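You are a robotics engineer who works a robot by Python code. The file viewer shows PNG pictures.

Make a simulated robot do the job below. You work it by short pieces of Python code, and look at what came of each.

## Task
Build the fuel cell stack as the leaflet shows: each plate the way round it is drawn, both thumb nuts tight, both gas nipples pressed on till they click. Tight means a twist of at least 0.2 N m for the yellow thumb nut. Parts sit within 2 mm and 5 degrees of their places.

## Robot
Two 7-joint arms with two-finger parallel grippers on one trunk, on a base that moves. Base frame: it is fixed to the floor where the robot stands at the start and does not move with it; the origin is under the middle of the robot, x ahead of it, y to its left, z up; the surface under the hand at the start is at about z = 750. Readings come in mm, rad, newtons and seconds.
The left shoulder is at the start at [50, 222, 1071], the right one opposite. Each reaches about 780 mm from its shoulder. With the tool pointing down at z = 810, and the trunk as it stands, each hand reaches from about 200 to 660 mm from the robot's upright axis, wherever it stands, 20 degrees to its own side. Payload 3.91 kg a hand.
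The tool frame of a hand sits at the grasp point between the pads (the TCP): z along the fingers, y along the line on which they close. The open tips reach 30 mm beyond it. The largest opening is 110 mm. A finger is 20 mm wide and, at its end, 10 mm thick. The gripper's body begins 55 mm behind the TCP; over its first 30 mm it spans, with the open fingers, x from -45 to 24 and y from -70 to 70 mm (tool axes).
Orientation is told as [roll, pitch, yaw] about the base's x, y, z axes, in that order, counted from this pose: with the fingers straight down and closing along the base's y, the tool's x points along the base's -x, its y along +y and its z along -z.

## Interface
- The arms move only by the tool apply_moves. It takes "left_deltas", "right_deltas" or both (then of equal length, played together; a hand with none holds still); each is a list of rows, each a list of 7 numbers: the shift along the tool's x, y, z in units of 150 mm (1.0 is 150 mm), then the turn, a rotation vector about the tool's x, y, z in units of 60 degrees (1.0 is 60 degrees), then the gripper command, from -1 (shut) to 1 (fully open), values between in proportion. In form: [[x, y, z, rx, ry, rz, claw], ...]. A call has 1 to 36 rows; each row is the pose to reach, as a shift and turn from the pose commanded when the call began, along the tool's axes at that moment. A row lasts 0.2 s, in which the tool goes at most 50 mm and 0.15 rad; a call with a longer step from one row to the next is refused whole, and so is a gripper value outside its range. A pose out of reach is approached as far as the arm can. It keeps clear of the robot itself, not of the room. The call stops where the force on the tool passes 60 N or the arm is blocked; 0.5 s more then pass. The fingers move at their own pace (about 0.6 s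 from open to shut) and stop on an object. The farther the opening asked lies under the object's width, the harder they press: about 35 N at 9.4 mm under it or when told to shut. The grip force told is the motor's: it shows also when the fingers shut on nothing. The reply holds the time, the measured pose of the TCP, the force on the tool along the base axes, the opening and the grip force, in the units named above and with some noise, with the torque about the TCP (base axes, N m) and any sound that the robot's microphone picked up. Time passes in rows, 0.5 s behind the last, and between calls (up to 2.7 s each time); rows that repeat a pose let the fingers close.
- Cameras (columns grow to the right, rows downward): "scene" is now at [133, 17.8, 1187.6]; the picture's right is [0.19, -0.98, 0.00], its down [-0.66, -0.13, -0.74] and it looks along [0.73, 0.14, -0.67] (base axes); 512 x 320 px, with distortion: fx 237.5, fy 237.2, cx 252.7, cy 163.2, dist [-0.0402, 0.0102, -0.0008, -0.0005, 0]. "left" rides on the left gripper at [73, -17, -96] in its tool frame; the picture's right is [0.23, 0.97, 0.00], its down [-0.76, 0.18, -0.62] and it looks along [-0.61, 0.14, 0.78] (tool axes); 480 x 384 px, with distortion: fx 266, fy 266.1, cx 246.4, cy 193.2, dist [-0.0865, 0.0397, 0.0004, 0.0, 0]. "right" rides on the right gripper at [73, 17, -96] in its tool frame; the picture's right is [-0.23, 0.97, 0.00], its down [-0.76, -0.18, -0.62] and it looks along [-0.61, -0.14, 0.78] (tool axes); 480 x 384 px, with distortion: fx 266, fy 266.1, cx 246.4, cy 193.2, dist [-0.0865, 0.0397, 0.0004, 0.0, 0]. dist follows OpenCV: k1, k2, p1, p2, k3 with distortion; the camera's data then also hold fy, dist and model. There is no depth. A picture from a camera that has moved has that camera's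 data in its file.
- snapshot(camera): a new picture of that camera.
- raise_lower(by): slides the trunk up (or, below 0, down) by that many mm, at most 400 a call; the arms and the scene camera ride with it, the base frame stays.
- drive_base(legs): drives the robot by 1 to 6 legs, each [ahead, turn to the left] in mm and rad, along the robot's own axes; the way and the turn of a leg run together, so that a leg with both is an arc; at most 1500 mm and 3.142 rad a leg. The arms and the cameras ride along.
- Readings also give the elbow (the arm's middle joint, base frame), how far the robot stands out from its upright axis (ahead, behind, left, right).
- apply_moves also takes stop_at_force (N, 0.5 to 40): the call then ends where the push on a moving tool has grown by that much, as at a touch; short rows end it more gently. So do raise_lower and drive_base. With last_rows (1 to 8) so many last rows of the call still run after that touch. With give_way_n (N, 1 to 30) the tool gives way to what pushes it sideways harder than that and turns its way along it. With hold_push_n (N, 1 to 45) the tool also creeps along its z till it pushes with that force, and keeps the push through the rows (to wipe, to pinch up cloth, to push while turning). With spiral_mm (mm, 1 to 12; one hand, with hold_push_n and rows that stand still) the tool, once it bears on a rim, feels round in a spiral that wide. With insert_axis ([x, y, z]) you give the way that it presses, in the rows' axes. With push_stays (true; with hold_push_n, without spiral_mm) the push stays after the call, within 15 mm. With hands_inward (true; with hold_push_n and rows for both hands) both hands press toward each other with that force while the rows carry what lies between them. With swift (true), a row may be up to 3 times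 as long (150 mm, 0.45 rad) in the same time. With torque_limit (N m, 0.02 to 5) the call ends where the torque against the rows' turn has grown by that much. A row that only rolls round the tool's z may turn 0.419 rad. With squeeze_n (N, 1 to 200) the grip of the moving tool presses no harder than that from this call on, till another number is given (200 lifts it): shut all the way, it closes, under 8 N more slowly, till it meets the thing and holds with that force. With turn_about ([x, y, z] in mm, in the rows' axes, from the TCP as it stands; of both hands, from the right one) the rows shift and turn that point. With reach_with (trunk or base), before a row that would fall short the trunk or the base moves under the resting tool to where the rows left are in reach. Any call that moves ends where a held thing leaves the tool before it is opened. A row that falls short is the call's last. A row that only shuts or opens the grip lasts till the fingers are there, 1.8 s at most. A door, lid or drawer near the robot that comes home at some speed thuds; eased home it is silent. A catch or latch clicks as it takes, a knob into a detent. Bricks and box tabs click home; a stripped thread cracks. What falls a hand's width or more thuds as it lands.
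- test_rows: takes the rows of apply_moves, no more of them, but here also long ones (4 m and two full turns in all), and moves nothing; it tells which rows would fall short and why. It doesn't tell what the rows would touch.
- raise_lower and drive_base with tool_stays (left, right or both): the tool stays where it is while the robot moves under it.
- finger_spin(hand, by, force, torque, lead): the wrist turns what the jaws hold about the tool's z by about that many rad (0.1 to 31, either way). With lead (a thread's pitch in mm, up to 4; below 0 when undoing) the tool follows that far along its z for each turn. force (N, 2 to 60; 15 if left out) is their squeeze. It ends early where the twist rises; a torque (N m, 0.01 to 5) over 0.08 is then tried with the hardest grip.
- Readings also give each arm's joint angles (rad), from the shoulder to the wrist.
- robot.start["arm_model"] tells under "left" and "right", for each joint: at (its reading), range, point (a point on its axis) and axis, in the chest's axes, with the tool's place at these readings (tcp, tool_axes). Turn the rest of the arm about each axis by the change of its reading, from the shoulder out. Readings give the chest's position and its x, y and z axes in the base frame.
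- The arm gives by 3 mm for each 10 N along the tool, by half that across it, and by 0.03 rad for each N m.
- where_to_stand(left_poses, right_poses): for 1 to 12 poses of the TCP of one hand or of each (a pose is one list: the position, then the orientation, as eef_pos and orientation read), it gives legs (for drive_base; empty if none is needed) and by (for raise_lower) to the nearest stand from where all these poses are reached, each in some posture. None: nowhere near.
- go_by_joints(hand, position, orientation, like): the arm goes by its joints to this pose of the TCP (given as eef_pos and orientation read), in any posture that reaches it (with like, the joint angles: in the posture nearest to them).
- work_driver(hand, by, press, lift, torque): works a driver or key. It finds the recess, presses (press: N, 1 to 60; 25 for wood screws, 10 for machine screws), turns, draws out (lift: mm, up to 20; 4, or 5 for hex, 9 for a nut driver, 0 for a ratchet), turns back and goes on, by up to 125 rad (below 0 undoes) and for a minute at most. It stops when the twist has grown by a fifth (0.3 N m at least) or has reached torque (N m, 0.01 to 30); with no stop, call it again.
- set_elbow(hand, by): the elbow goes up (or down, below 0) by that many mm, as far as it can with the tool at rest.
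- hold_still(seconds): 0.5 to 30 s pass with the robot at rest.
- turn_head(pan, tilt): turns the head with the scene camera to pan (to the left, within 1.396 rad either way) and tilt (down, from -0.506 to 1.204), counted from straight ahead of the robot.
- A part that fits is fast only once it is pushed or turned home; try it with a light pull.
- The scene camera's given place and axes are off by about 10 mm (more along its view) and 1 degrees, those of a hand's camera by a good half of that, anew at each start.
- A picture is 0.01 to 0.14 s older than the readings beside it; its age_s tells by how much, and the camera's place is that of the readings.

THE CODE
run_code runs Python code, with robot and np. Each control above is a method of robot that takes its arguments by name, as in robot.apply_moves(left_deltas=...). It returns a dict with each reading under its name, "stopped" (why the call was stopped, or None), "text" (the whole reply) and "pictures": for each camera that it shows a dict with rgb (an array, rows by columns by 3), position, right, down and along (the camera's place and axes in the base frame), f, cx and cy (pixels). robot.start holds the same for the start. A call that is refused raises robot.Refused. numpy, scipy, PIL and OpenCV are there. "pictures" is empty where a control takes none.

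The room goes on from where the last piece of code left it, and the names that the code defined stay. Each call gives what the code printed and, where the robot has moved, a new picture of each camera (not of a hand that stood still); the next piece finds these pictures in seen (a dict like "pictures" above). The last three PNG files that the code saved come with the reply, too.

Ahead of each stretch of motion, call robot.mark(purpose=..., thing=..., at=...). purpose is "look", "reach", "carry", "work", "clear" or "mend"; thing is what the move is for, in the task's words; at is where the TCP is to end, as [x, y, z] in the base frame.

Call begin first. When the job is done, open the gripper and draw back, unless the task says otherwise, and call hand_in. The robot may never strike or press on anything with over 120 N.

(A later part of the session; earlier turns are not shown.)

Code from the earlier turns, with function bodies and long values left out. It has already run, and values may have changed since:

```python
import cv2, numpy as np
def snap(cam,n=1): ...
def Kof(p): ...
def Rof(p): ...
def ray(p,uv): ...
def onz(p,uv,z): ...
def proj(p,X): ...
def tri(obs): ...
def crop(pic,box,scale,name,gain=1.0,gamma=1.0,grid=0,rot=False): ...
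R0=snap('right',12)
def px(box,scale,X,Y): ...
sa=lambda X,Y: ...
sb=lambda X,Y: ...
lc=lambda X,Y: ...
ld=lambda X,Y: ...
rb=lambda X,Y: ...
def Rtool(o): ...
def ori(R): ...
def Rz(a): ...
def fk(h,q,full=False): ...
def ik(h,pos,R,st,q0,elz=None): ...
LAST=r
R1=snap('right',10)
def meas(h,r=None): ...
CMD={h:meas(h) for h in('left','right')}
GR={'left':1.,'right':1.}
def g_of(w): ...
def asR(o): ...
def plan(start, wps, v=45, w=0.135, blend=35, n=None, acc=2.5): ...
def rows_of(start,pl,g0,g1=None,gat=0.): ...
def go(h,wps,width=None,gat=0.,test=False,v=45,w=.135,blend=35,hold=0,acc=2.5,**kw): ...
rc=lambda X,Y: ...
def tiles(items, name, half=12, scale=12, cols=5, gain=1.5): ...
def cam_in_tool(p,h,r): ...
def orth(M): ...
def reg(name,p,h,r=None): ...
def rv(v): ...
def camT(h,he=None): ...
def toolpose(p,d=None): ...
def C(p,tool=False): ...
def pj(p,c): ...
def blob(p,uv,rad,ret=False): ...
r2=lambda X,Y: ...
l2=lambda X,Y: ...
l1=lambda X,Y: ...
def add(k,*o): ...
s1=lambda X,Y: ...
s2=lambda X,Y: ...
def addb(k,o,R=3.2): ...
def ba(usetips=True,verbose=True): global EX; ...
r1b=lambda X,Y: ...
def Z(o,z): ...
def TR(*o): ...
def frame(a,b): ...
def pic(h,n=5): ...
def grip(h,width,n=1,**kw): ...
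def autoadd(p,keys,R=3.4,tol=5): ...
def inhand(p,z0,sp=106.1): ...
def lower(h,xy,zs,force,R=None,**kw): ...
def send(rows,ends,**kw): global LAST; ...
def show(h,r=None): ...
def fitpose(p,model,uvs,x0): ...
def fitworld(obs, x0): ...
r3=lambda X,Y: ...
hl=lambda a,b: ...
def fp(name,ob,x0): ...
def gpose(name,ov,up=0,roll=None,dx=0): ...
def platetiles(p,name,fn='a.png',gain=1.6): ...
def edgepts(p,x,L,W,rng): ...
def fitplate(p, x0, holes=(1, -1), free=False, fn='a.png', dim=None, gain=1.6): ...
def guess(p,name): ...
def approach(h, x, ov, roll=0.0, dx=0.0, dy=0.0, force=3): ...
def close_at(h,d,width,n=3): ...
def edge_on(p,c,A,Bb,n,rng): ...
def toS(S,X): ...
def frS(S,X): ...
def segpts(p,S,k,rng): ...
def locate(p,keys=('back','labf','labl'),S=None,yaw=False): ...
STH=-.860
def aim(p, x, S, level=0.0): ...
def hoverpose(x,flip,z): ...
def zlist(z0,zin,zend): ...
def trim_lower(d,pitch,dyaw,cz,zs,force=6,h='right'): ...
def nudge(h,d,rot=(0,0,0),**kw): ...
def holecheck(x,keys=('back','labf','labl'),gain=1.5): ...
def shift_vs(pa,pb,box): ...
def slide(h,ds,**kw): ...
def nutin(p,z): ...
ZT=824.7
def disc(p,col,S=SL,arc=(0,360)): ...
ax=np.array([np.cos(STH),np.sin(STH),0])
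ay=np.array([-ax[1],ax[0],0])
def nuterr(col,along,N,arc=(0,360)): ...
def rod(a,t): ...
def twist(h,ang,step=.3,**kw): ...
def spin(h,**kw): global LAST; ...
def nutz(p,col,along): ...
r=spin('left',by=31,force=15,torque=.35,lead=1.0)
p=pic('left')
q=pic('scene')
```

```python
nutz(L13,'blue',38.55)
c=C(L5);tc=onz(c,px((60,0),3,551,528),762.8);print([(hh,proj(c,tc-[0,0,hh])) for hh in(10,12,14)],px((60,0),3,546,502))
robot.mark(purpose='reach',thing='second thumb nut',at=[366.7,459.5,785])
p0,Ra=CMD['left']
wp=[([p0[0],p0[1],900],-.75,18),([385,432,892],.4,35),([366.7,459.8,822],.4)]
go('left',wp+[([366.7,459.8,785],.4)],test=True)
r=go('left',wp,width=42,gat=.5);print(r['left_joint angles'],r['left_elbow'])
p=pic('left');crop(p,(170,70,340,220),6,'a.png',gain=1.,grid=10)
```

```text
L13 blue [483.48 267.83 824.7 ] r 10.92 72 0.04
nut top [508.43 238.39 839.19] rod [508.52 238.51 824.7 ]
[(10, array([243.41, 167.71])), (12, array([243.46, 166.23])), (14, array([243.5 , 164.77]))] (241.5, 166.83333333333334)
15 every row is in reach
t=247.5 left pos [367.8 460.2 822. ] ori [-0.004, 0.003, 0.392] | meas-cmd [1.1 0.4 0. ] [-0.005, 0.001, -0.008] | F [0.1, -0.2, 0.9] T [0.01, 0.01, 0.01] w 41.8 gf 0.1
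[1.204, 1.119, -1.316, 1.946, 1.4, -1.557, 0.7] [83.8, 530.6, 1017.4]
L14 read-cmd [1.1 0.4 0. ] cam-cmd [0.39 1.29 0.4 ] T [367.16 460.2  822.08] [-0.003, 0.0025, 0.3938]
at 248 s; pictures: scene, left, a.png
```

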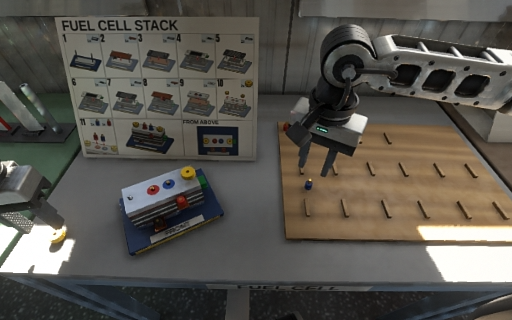

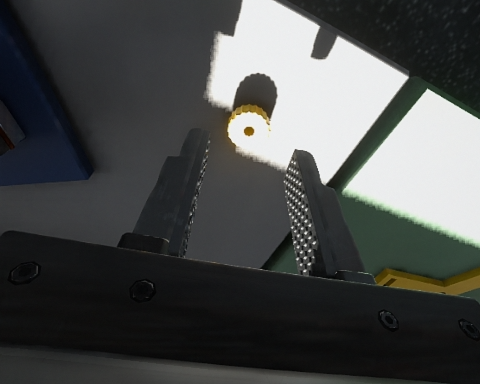

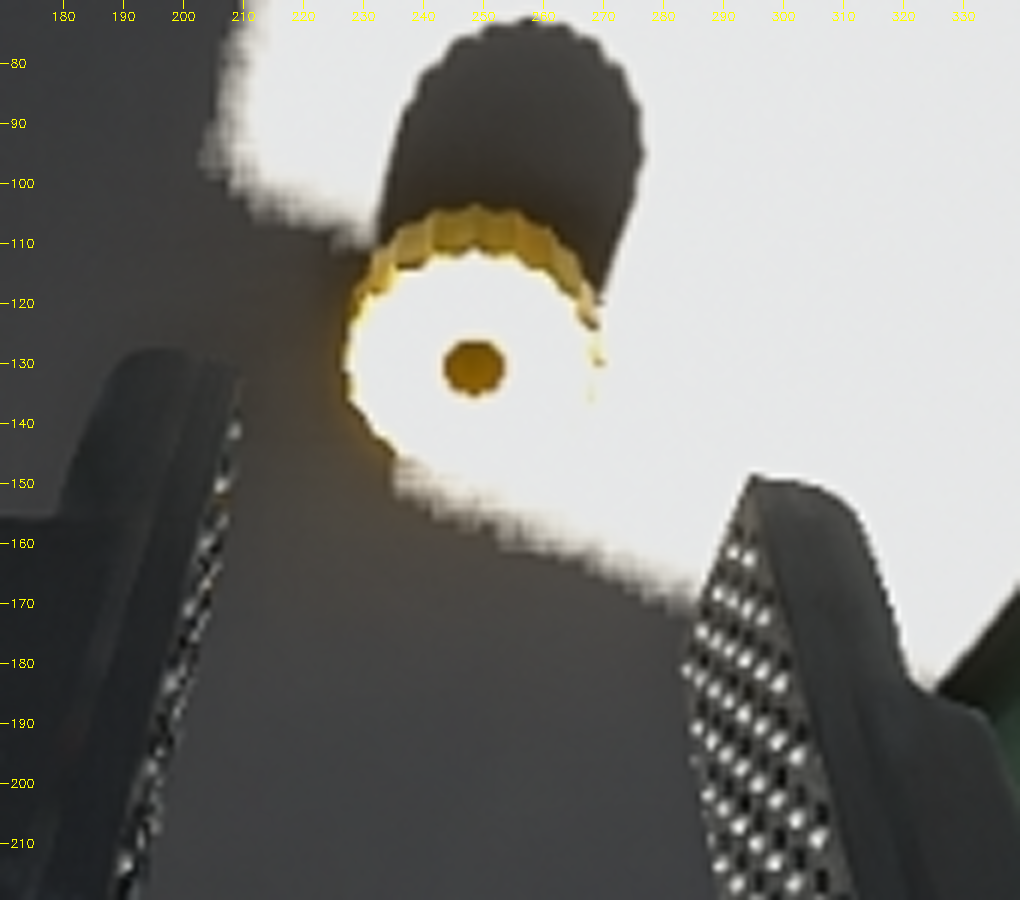

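```python
ct=C(p,True);zn=p['T'][0][2]-764.1-.3;N=onz(ct,blob(p,(248.5,130.7),4.8),zn);print(N)
p0,Ra=CMD['left'];tg=p0+Ra@(N-[0,0,21])
r=go('left',[(tg+[0,0,16],Ra,8),(tg,Ra)],v=14)
p=pic('left');N=nutin(p,p['T'][0][2]-764.4)
assert np.abs(N[:2]).max()<2.5
r=close_at('left',[.9*N[0],.5*N[1],0],19,2)
p=pic('left');ZN=p['T'][0][2]-764.4;N=nutin(p,ZN)
assert 22<r['left_width']<28
RL=np.array([439.2,318.9,833])
robot.mark(purpose='carry',thing='second thumb nut',at=[RL[0],RL[1],865])
p0,Ra=CMD['left']
wp=[([p0[0]+3,p0[1]-6,895],.8,50),([RL[0],RL[1],888],1.7)]
go('left',wp+[([RL[0],RL[1],860],1.7)],test=True)
r=go('left',wp);print(r['left_joint angles'],r['left_elbow'])
p=pic('left');N=nutin(p,ZN);crop(p,(100,0,380,230),4,'a.png',gain=1.2,grid=10)
b=disc(p,'blue');a=disc(p,'red');t,R=toolpose(p);print(a-39.5*ax,t+R@[N[0],N[1],35],np.arctan2(*(b-a)[[1,0]]))
```

```text
[ 0.84 -0.46 57.68]
t=249.1 left pos [366.2 461.  785.5] ori [-0.003, 0.003, 0.392] | meas-cmd [0.1  1.95 0.18] [-0.004, 0.002, -0.008] | F [-0.1, 0.0, 0.2] T [0.0, 0.0, -0.04] w 41.8 gf 0.0
L15 read-cmd [0.1  1.95 0.18] cam-cmd [-1.14  1.38 -0.58] T [365.91 460.01 785.27] [-0.0025, 0.0029, 0.394]
nut in tool [-0.3   0.01 20.87] hole dia 6.02 [248.67 166.31]
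t=249.9 left pos [366.1 461.1 785.6] ori [-0.003, 0.005, 0.392] | meas-cmd [-0.25  1.94  0.28] [-0.005, 0.003, -0.008] | F [0.3, -0.3, 0.4] T [0.01, 0.04, -0.03] w 24.8 gf 21.1
L16 read-cmd [-0.25  1.94  0.28] cam-cmd [-1.42  1.4  -0.49] T [365.98 460.12 785.32] [-0.0024, 0.0037, 0.3942]
nut in tool [-0.26 -0.11 20.92] hole dia 6.02 [248.46 166.13]
13 every row is in reach
t=253.0 left pos [438.5 319.6 888.9] ori [-0.002, 0.004, 1.697] | meas-cmd [-0.7  0.7  0.9] [-0.004, -0.002, -0.003] | F [-0.2, 0.6, 0.1] T [-0.02, 0.01, -0.02] w 24.8 gf 20.9
[1.347, 0.665, -1.272, 1.962, 1.468, -1.78, 2.454] [221.9, 498.2, 1019.9]
L17 read-cmd [-0.7  0.7  0.9] cam-cmd [-0.96  1.12  0.12] T [438.76 319.37 888.34] [-0.0007, 0.0037, 1.6985]
nut in tool [-0.12 -0.33 20.92] hole dia 5.96 [248.09 165.82]
L17 blue [482.75 268.36 824.7 ] r 10.88 42 0.06
L17 red [464.61 289.5  824.7 ] r 10.88 72 0.06
[438.83 319.43 824.7 ] [439.12 319.4  853.34] -0.8615235949169353
at 253 s; pictures: scene, left, a.png
```

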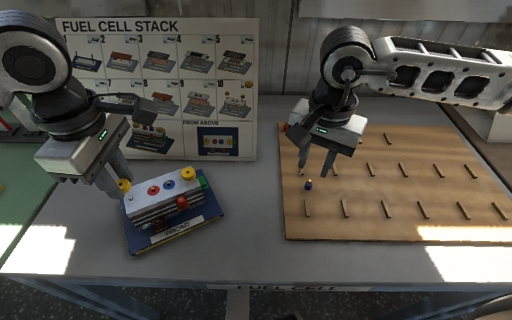

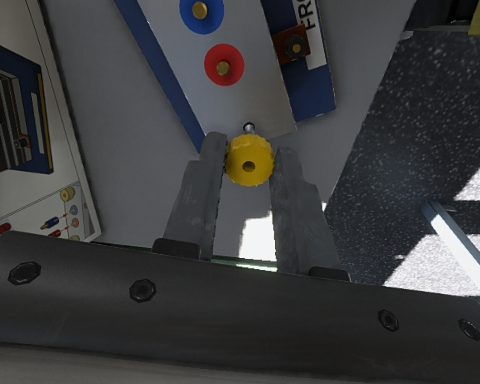

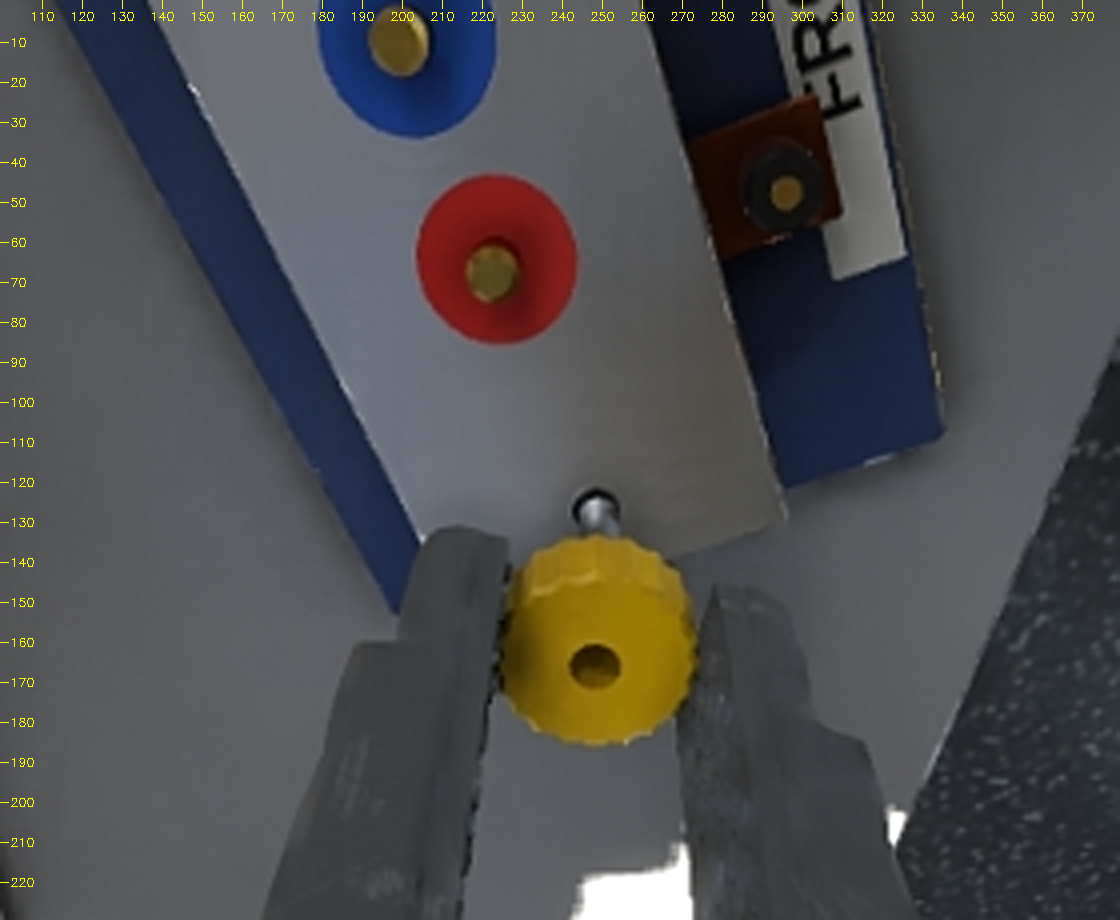

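```python
p0,Ra=CMD['left'];z=p0[2]
r=lower('left',p0[:2]+[-.4,-.1],[z-3,z-7.5,z-12,z-15]+list(np.arange(z-16.5,858,-1.5)),4,R=[.001,-.002,1.7])
p,e=nuterr('red',-39.5,N)
assert np.linalg.norm(e)<1.3
robot.mark(purpose='work',thing='second thumb nut',at=[RL[0],RL[1],860])
r=twist('left',5.1,step=.32,hold_push_n=5,torque_limit=.15);print(r['left_joint angles'])
p=pic('left');N2=nutin(p,21);crop(p,(130,0,380,230),4,'a.png',gain=1.2,grid=10)
```

```text
t=255.9 left pos [438.4 318.8 864.9] ori [-0.002, 0.0, 1.694] | meas-cmd [-0.4   0.   -0.01] [-0.002, -0.003, -0.006] | F [0.5, -0.4, 0.5] T [0.0, 0.02, 0.0] w 24.8 gf 21.5
    ["stopped in row 12 (left hand): the force on the tool changed by as much as was asked; the commanded pose now lies on the row's line, as far along as the tool got"]
L18 read-cmd [-0.4   0.   -0.01] cam-cmd [-0.77  1.39 -0.38] T [438.51 319.08 864.83] [-0.0011, -0.0001, 1.6955]
L18 red [464.6  289.69 824.7 ] r 10.87 72 0.05
rod-nut [-0.14  0.28] tool [-0.3   0.11]
t=259.7 left pos [439.  319.5 864.5] ori [-0.007, -0.001, 2.884] | meas-cmd [0. 0. 0.] [0.005, -0.002, 0.001] | F [0.2, 0.5, 6.6] T [-0.05, 0.08, 0.03] w 24.8 gf 21.1
[1.391, 0.681, -1.41, 1.962, 1.456, -1.67, -2.637]
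L19 read-cmd [0. 0. 0.] cam-cmd [-1.06 -0.58  1.06] T [438.79 319.38 864.71] [-0.0054, -0.0011, 2.8833]
nut in tool [-0.18  0.26 21.  ] hole dia 5.89 [249.22 166.07]
at 260 s; pictures: scene, left, a.png
```

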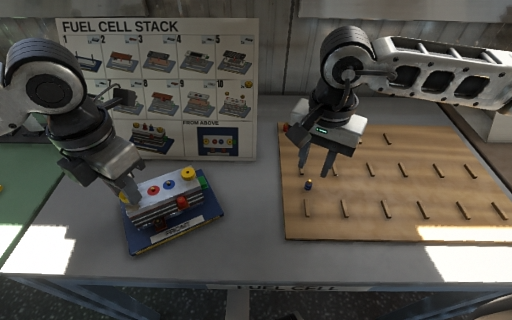

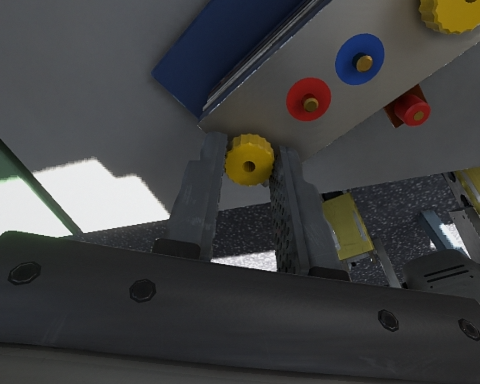

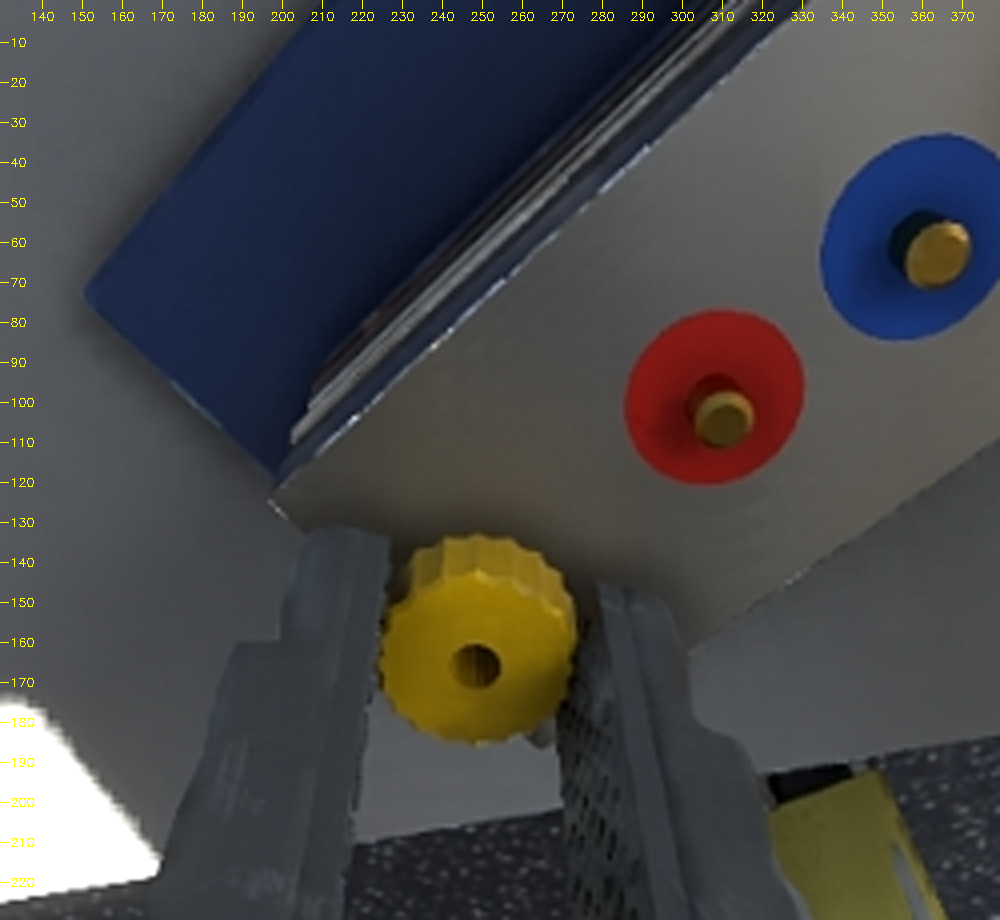

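```python
nutz(L19,'red',-39.5)
r=spin('left',by=31,force=15,torque=.35,lead=1.0)
p=pic('left');crop(p,(130,0,380,230),4,'a.png',gain=1.2,grid=10);print(r['left_elbow'])
q=pic('scene');crop(q,(100,140,240,260),8,'b.png',gain=1.5,grid=10)
nutin(p,21)
```

```text
L19 red [464.31 289.92 824.7 ] r 10.93 72 0.07
nut top [438.41 319.3  843.49] rod [438.43 319.76 824.7 ]
t=331.4 left pos [439.3 319.  862.5] ori [-0.002, 0.02, -1.079] | meas-cmd [0. 0. 0.] [0.0, 0.0, 0.0] | F [-0.7, 0.4, -0.2] T [0.03, 0.0, 0.01] w 38.9 gf 0.2
    ['fingers rolled: 25.203', 'strokes: 12', 'stopped: it turns too hard, or the strokes slip, at about 0.33 N m']
[1.063, 0.574, -1.023, 1.957, 1.246, -1.963, -0.38]
L20 read-cmd [0. 0. 0.] cam-cmd [ 0.02  1.08 -0.35] T [439.3  319.22 862.43] [-0.0017, 0.0199, -1.0784]
[222.8, 475.1, 953.1]
nut in tool [ 0.36 -0.33 21.  ] hole dia 6.22 [248.32 164.93]
at 331 s; pictures: scene, left, a.png, b.png
```

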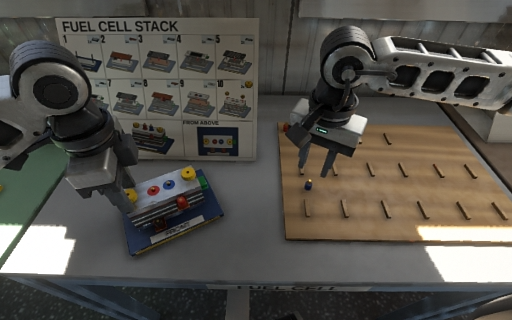

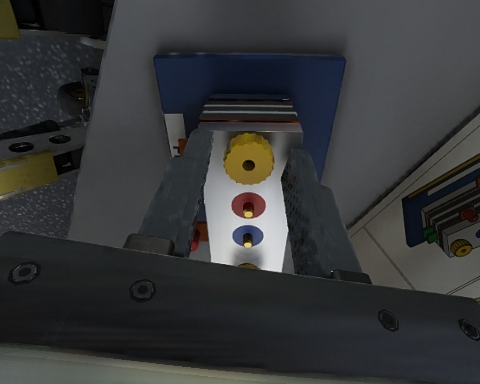

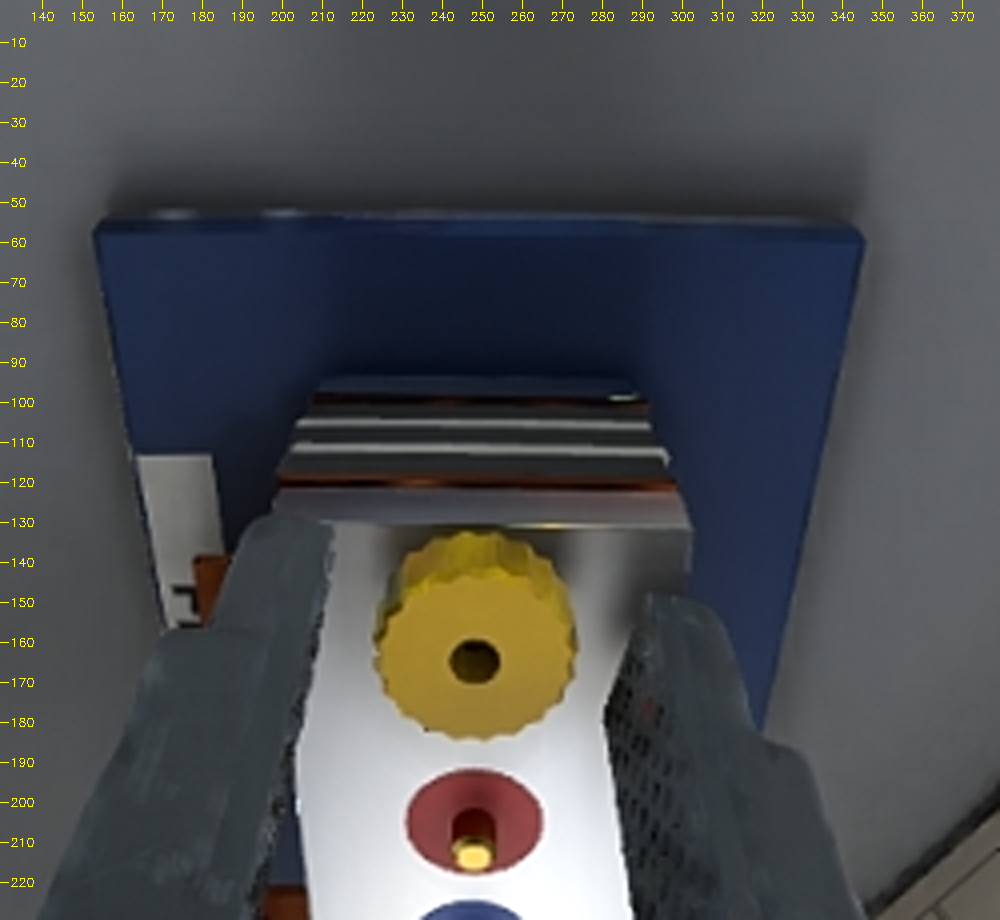

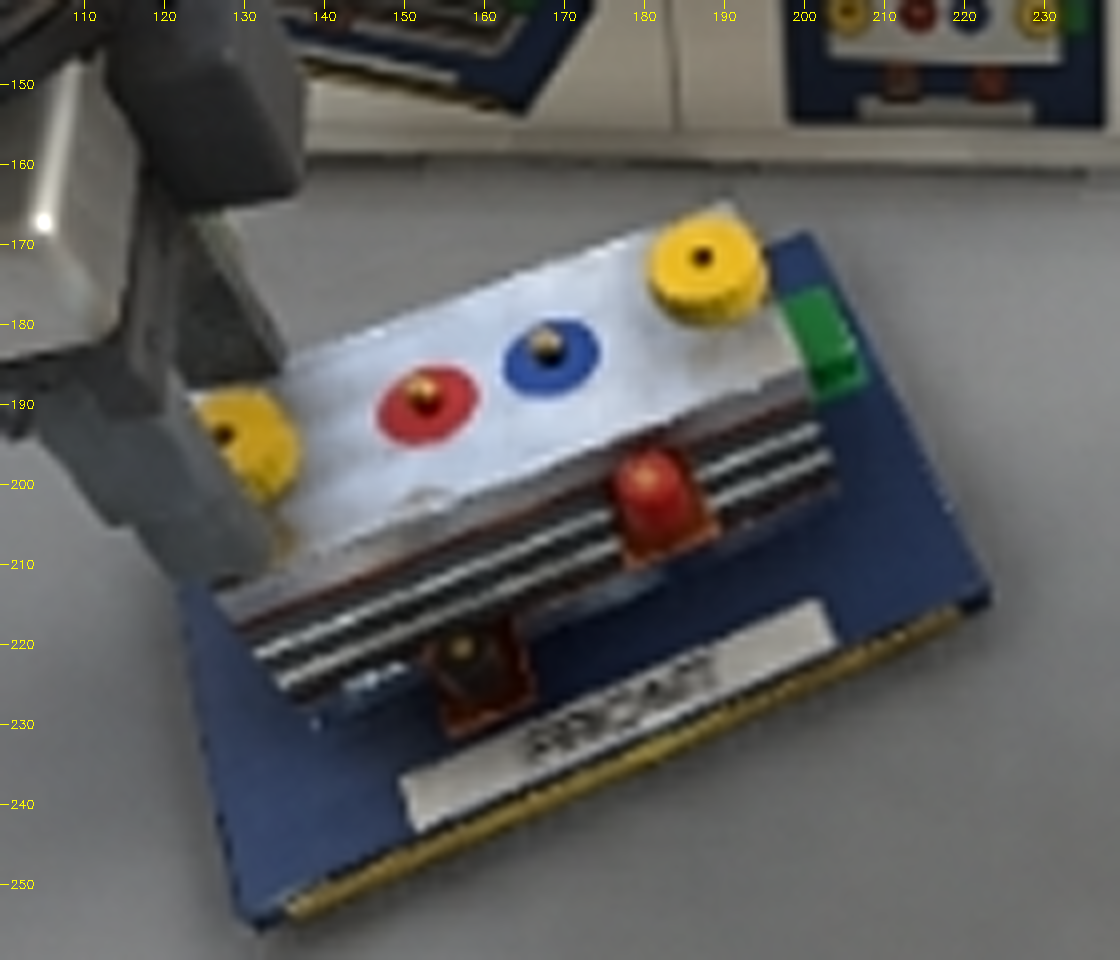

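```python
nutz(L20,'red',-39.5);nutz(L20,'blue',-67.5)
c=C(L20);a=disc(L20,'red');E=edge_on(L20,c,a-51*ax+10*ay,a-51*ax+26*ay,10,4);print('edge rel red',((onz(c,E,ZT)-a)@ax))
cs=C(q);a=disc(q,'red');b=disc(q,'blue')
for nm,rod_,uv in(('L',a-39.5*ax,px((100,140),8,222,435)),('R',b+38.5*ax,px((100,140),8,703,257))):
    u_=blob(q,uv,1.6) if nm=='R' else uv;d=ray(cs,u_)[0];s=((rod_-cs['position'])[:2]@d[:2])/(d[:2]@d[:2]);print(nm,cs['position']+s*d,rod_)
crop(L20,(195,110,305,200),10,'a.png',gain=1.5)
crop(R19,(205,240,245,280),16,'b.png',gain=1.6,rot=True)
crop(L20,(400,170,480,280),9,'c.png',gain=1.8)
```

```text
L20 red [465.35 289.21 824.7 ] r 10.98 72 0.1
nut top [439.33 318.92 839.7 ] rod [439.47 319.04 824.7 ]
L20 blue [483.44 267.9  824.7 ] r 10.95 60 0.11
nut top [439.29 318.96 839.79] rod [439.29 318.96 824.7 ]
L20 red [465.35 289.21 824.7 ] r 10.98 72 0.1
edge rel red [-50.68 -50.69 -51.4  -51.42 -51.46 -50.84 -50.85 -50.85 -50.91 -50.96]
S13 red [465.   289.11 824.7 ] r 10.77 69 0.24
S13 blue [483.17 267.83 824.7 ] r 10.86 55 0.21
L [439.7  318.73 839.38] [439.23 319.04 824.7 ]
R [508.42 238.49 839.12] [508.29 238.65 824.7 ]
at 331 s; pictures: a.png, b.png, c.png
```

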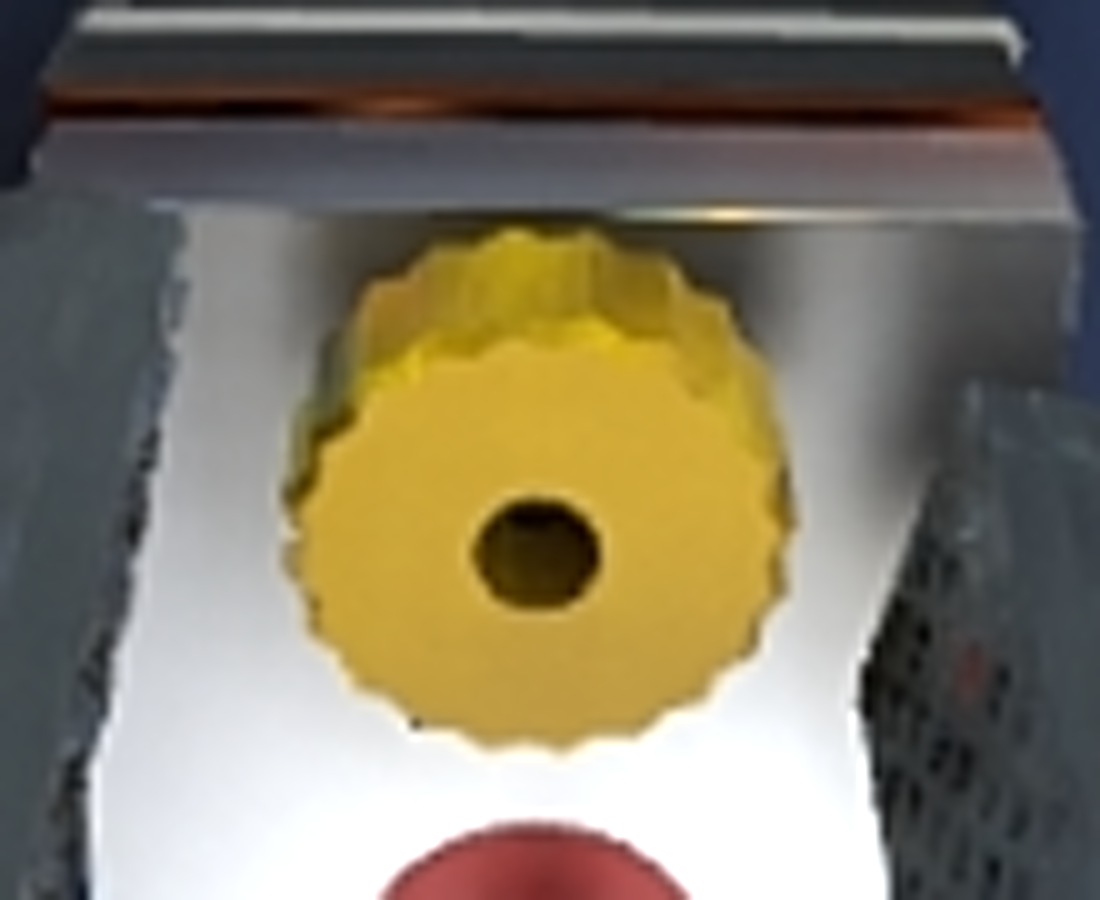

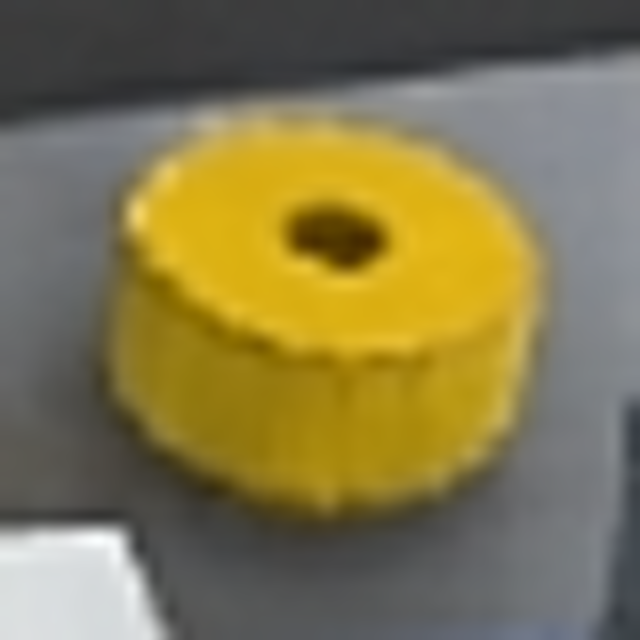

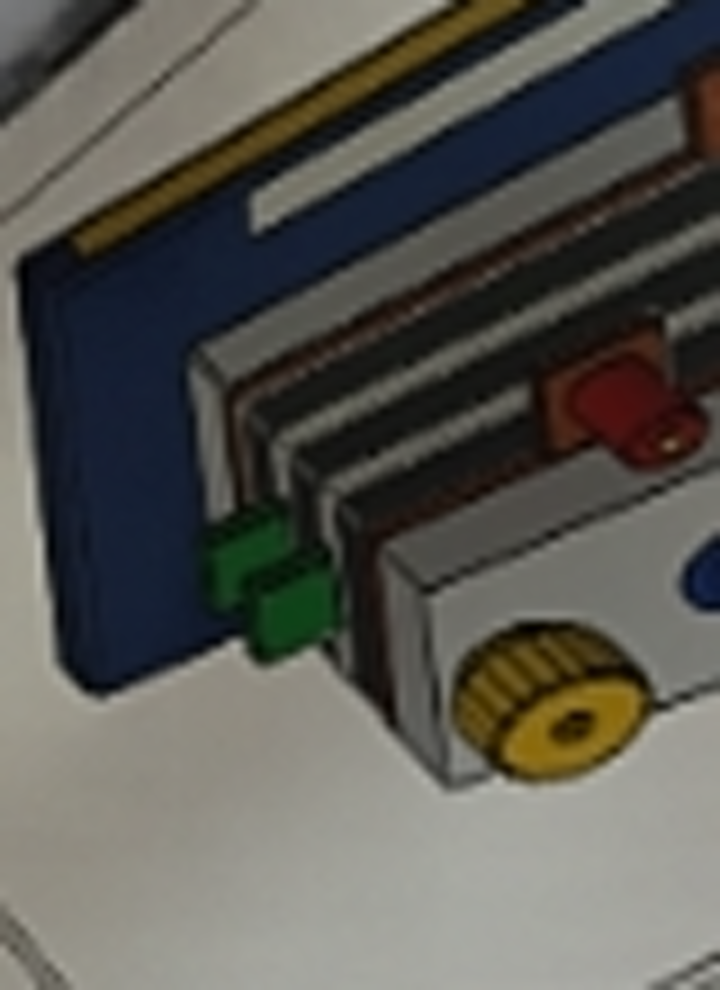

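```python
def prove():
    r=grip('left',14);y0=r['left_orientation'][2]
    p0,Ra=CMD['left'];a=np.cumsum([.008,.006]+[.004]*16)
    r=send({'left':[[0,0,0,0,0,float(t/(np.pi/3)),GR['left']] for t in a]},{'left':(p0,Ra@rv([0,0,a[-1]]))},torque_limit=.27)
    print('turned',y0-r['left_orientation'][2]);return r
r=prove()
p=pic('left');crop(p,(195,110,305,200),10,'a.png',gain=1.5)
```

```text
t=332.0 left pos [439.3 319.  862.4] ori [-0.003, 0.018, -1.08] | meas-cmd [ 0.   0.  -0.1] [-0.002, -0.0, -0.001] | F [0.9, 0.5, -0.4] T [0.0, -0.09, -0.03] w 24.0 gf 34.6
t=333.3 left pos [439.3 319.  862.4] ori [-0.002, 0.018, -1.092] | meas-cmd [ 0.   0.  -0.1] [-0.002, -0.001, 0.0] | F [-0.4, 0.2, -0.2] T [-0.13, 0.04, 0.04] w 24.0 gf 35.1
    ['stopped in row 3 (left hand): the torque grew by the amount asked; the commanded pose is now the measured one']
turned 0.01200000000000001
L21 read-cmd [ 0.   0.  -0.1] cam-cmd [-0.01 -1.54 -0.8 ] T [439.3  318.69 862.3 ] [-0.0018, 0.0183, -1.0915]
at 333 s; pictures: scene, left, a.png
```

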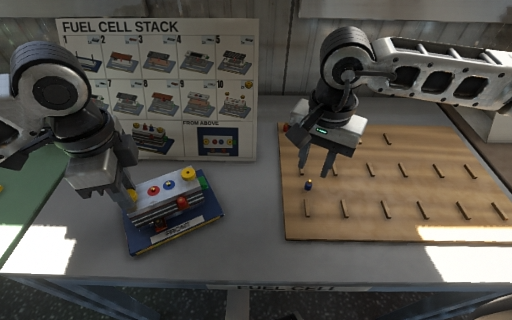

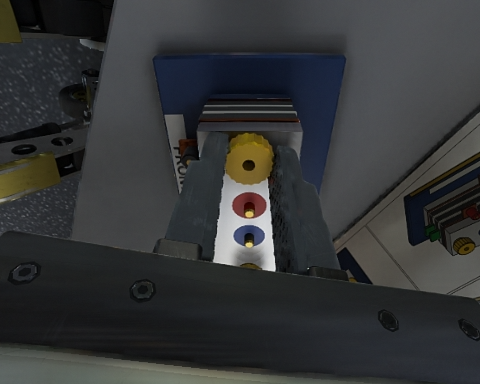

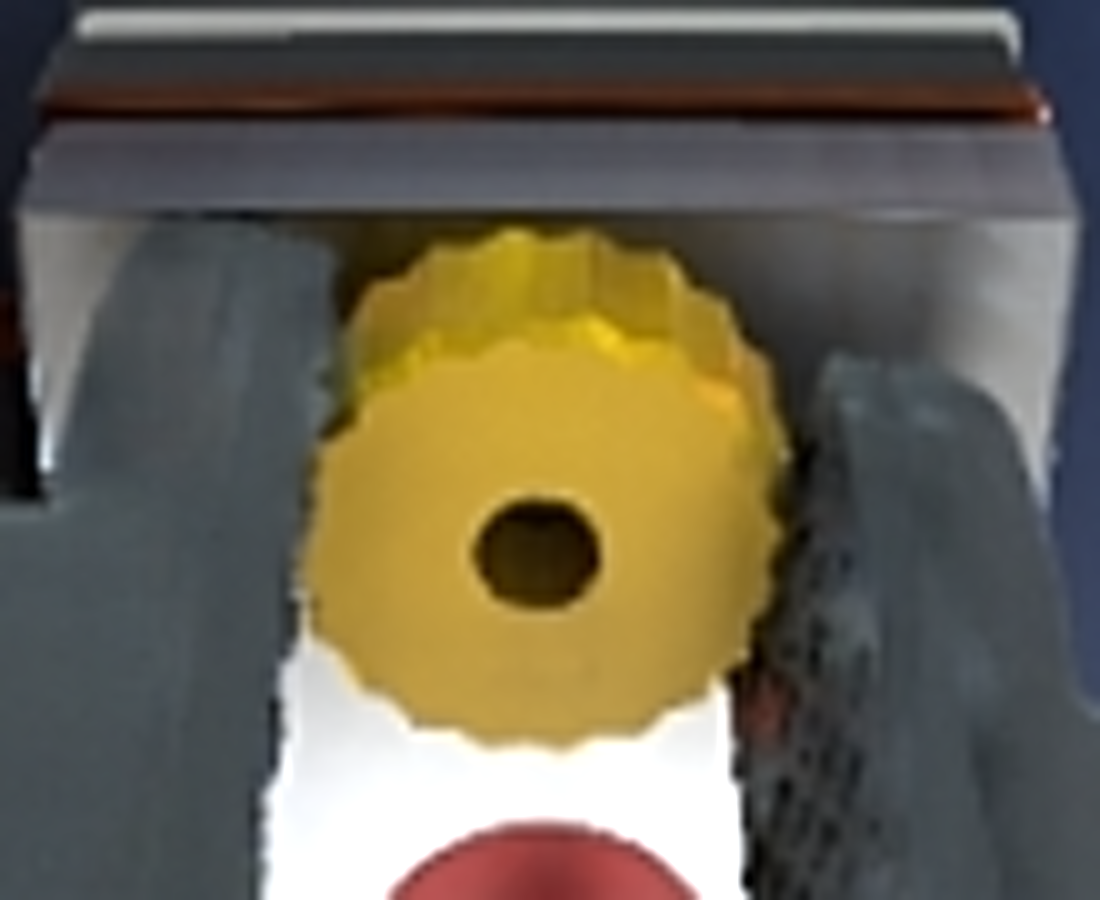

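```python
CMD['left']=meas('left')
r=grip('left',40)
robot.mark(purpose='work',thing='first thumb nut',at=[508.4,239,861])
p0,Ra=CMD['left']
r=go('left',[([p0[0],p0[1],887],-1.05,14),([508.4,239.0,887],STH,14),([508.4,239.0,861],STH)],v=32)
p=pic('left');b=disc(p,'blue');t,R=toolpose(p);N=nutin(p,t[2]-839.3)
assert np.abs(N[:2]).max()<2.5
if abs(N[1])>.7 or abs(N[0])>1.2:r=nudge('left',[N[0],N[1],0])
r=prove()
```

```text
t=333.8 left pos [439.3 319.1 862.4] ori [-0.002, 0.018, -1.092] | meas-cmd [0.  0.1 0. ] [0.0, 0.0, 0.0] | F [-0.2, 0.0, -0.9] T [0.0, 0.01, 0.02] w 39.7 gf 0.0
t=335.8 left pos [507.9 239.6 861.1] ori [-0.002, 0.004, -0.865] | meas-cmd [-0.5  0.6  0.1] [0.002, 0.004, -0.005] | F [-0.1, -0.3, 0.9] T [0.03, 0.0, -0.01] w 39.7 gf 0.0
L22 read-cmd [-0.5  0.6  0.1] cam-cmd [-0.06  0.18 -0.71] T [508.21 239.25 860.89] [-0.0012, 0.0027, -0.8641]
L22 blue [483.   267.48 824.7 ] r 10.96 72 0.06
nut in tool [-0.93 -0.99 21.59] hole dia 6.27 [246.43 166.15]
t=336.2 left pos [508.  237.4 860.4] ori [-0.002, 0.003, -0.855] | meas-cmd [-0.25 -0.25 -0.6 ] [0.001, 0.003, 0.005] | F [-0.4, -0.3, 0.0] T [-0.01, 0.01, -0.01] w 39.7 gf 0.0
t=336.8 left pos [508.3 237.5 860.4] ori [-0.001, 0.003, -0.855] | meas-cmd [ 0.05 -0.15 -0.6 ] [0.002, 0.003, 0.005] | F [0.9, 0.4, -0.3] T [-0.01, -0.09, 0.03] w 23.9 gf 34.5
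t=343.0 left pos [508.3 237.5 860.3] ori [0.002, 0.001, -0.927] | meas-cmd [ 0.05 -0.15 -0.7 ] [0.002, -0.001, 0.011] | F [-0.2, 1.2, 0.8] T [0.12, -0.03, 0.25] w 23.9 gf 35.2
turned 0.07200000000000006
at 343 s; pictures: scene, left
```

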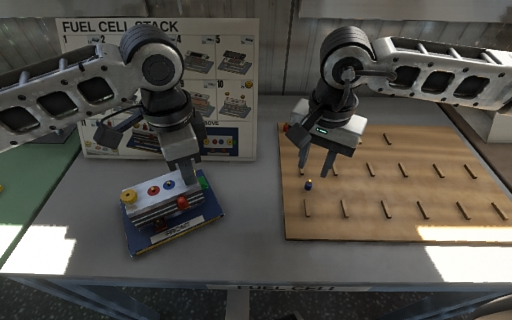

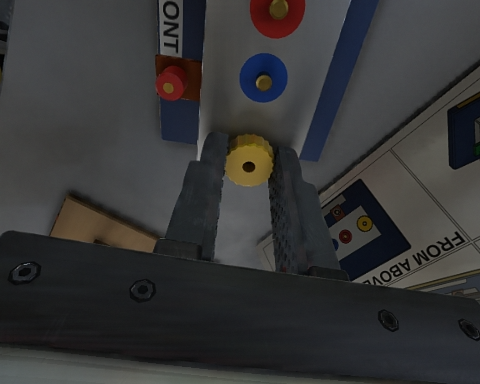

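```python
pa=pic('left')
p0,Ra=CMD['left'];a=np.cumsum([.012]+[.025]*16);y0=r['left_orientation'][2]
r=send({'left':[[0,0,0,0,0,float(t/(np.pi/3)),GR['left']] for t in a]},{'left':(p0,Ra@rv([0,0,a[-1]]))},torque_limit=.08)
print('turned',y0-r['left_orientation'][2])
pb=pic('left')
tiles([(L22,(247,160),'before'),(pa,(249,160),'0.07'),(pb,(249,160),'after')],'a.png',half=32,scale=7,cols=3,gain=1.6)
```

```text
L23 read-cmd [ 0.05 -0.15 -0.7 ] cam-cmd [-1.2   0.63 -0.64] T [508.03 237.72 860.63] [0.0011, 0.0012, -0.9308]
t=348.2 left pos [508.3 237.4 860.3] ori [0.004, 0.003, -1.338] | meas-cmd [ 0.05 -0.25 -0.7 ] [0.004, -0.003, 0.012] | F [1.3, 3.2, 0.3] T [0.08, 0.09, 0.32] w 23.9 gf 34.6
turned 0.41100000000000003
L24 read-cmd [ 0.05 -0.25 -0.7 ] cam-cmd [-2.43 -0.5  -1.53] T [507.78 237.46 860.45] [0.0036, 0.0024, -1.3407]
at 348 s; pictures: scene, left, a.png
```

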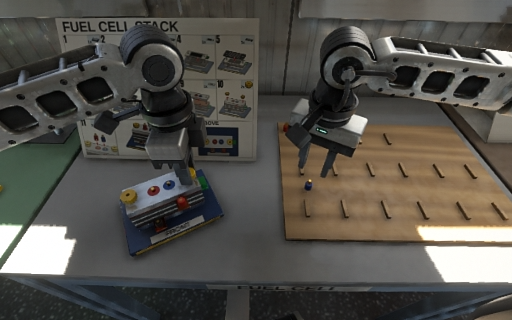

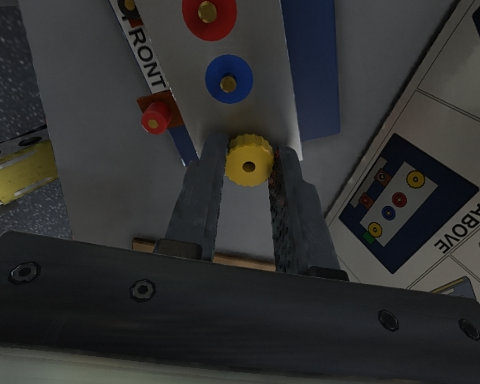

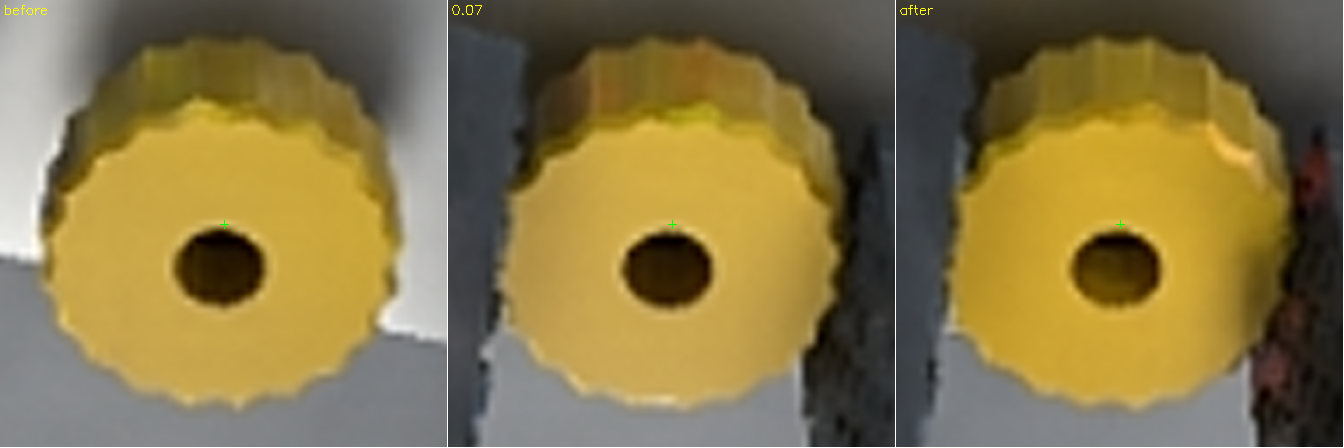

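```python
r=grip('left',40)
robot.mark(purpose='work',thing='second thumb nut',at=[439.2,319,861.5])
p0,Ra=CMD['left']
r=go('left',[([p0[0],p0[1],887],-1.3,14),([439.2,319.0,887],-1.05,14),([439.2,319.0,862],-1.05)],v=32)
p=pic('left');t,R=toolpose(p);N=nutin(p,t[2]-840.3)
assert np.abs(N[:2]).max()<2.5
r=close_at('left',[.5*N[0],.6*N[1],0],14,3)
p0,Ra=CMD['left'];a=np.cumsum([.008,.012]+[.03]*10);y0=r['left_orientation'][2]
r=send({'left':[[0,0,0,0,0,float(t/(np.pi/3)),GR['left']] for t in a]},{'left':(p0,Ra@rv([0,0,a[-1]]))},torque_limit=.4)
print('turned',y0-r['left_orientation'][2])
```

```text
t=348.7 left pos [507.7 236.8 860.5] ori [0.005, -0.004, -1.349] | meas-cmd [-0.55 -0.85 -0.5 ] [-0.003, -0.006, 0.001] | F [0.0, -0.3, 0.3] T [-0.03, -0.01, -0.01] w 39.8 gf 0.0
t=350.7 left pos [439.6 318.9 860.6] ori [0.001, -0.003, -1.05] | meas-cmd [ 0.4 -0.1 -1.4] [-0.002, -0.002, 0.0] | F [-0.3, 1.0, -0.4] T [-0.03, 0.04, -0.02] w 39.8 gf 0.1
L25 read-cmd [ 0.4 -0.1 -1.4] cam-cmd [-0.71  0.28 -1.14] T [439.2  319.02 861.28] [0.0005, -0.0026, -1.0497]
nut in tool [ 0.4  -0.02 20.98] hole dia 6.2 [248.95 165.02]
t=351.7 left pos [439.7 318.9 860.6] ori [0.003, -0.003, -1.05] | meas-cmd [ 0.61 -0.27 -1.4 ] [-0.001, -0.004, 0.0] | F [1.1, 0.1, 0.9] T [0.21, -0.15, 0.03] w 23.8 gf 35.4
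t=355.2 left pos [439.7 319.  860.6] ori [-0.002, -0.004, -1.357] | meas-cmd [ 0.61 -0.17 -1.4 ] [-0.004, 0.001, 0.013] | F [-0.1, -3.1, -0.1] T [-0.01, 0.09, 0.29] w 23.7 gf 35.0
turned 0.30699999999999994
at 355 s; pictures: scene, left
```

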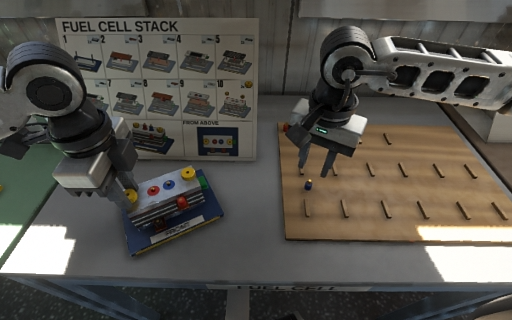

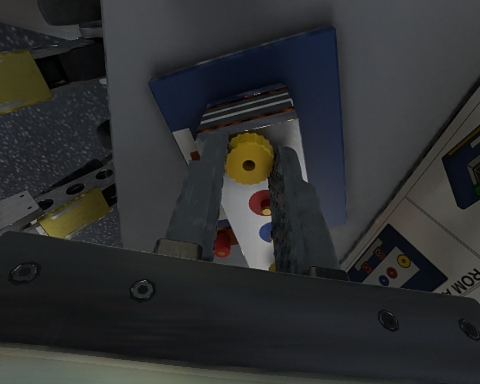

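```python
robot.mark(purpose='clear',thing='second thumb nut',at=[300,505,990])
r=grip('left',44)
p0,Ra=CMD['left']
r=go('left',[([p0[0],p0[1],915],-1.3,30),([300,505,990],-1.05)],width=110,gat=.35)
CMD['right']=(.5*(CMD['right'][0]+meas('right')[0]),CMD['right'][1])
p=pic('right')
B0=np.array([583.6,13.2,775]);RD0=np.array([760.8,83.9,772])
tiles([(q,proj(C(q),B0),q['name']) for q in(R10,R15,p,L12)]+[(q,proj(C(q),RD0),q['name']) for q in(R10,R1,p,R0)],'a.png',half=30,scale=6,cols=4,gain=1.7)
```

```text
t=355.8 left pos [438.2 322.  861.5] ori [-0.003, -0.004, -1.366] | meas-cmd [-0.89  2.83 -0.5 ] [-0.005, 0.002, 0.004] | F [0.4, 0.5, 0.1] T [-0.02, 0.01, -0.02] w 43.9 gf 0.0
t=358.1 left pos [297.3 505.6 990.6] ori [-0.001, 0.001, -1.045] | meas-cmd [-2.7  0.6  0.6] [0.0, 0.001, 0.005] | F [0.8, -0.2, -0.8] T [-0.01, -0.01, 0.01] w 109.9 gf 0.0
R64 read-cmd [ 0.15  0.45 -0.05] cam-cmd [0.36 2.43 0.62] T [583.77  14.09 850.06] [-0.0019, -0.0035, -0.3013]
at 358 s; pictures: scene, left, a.png
```

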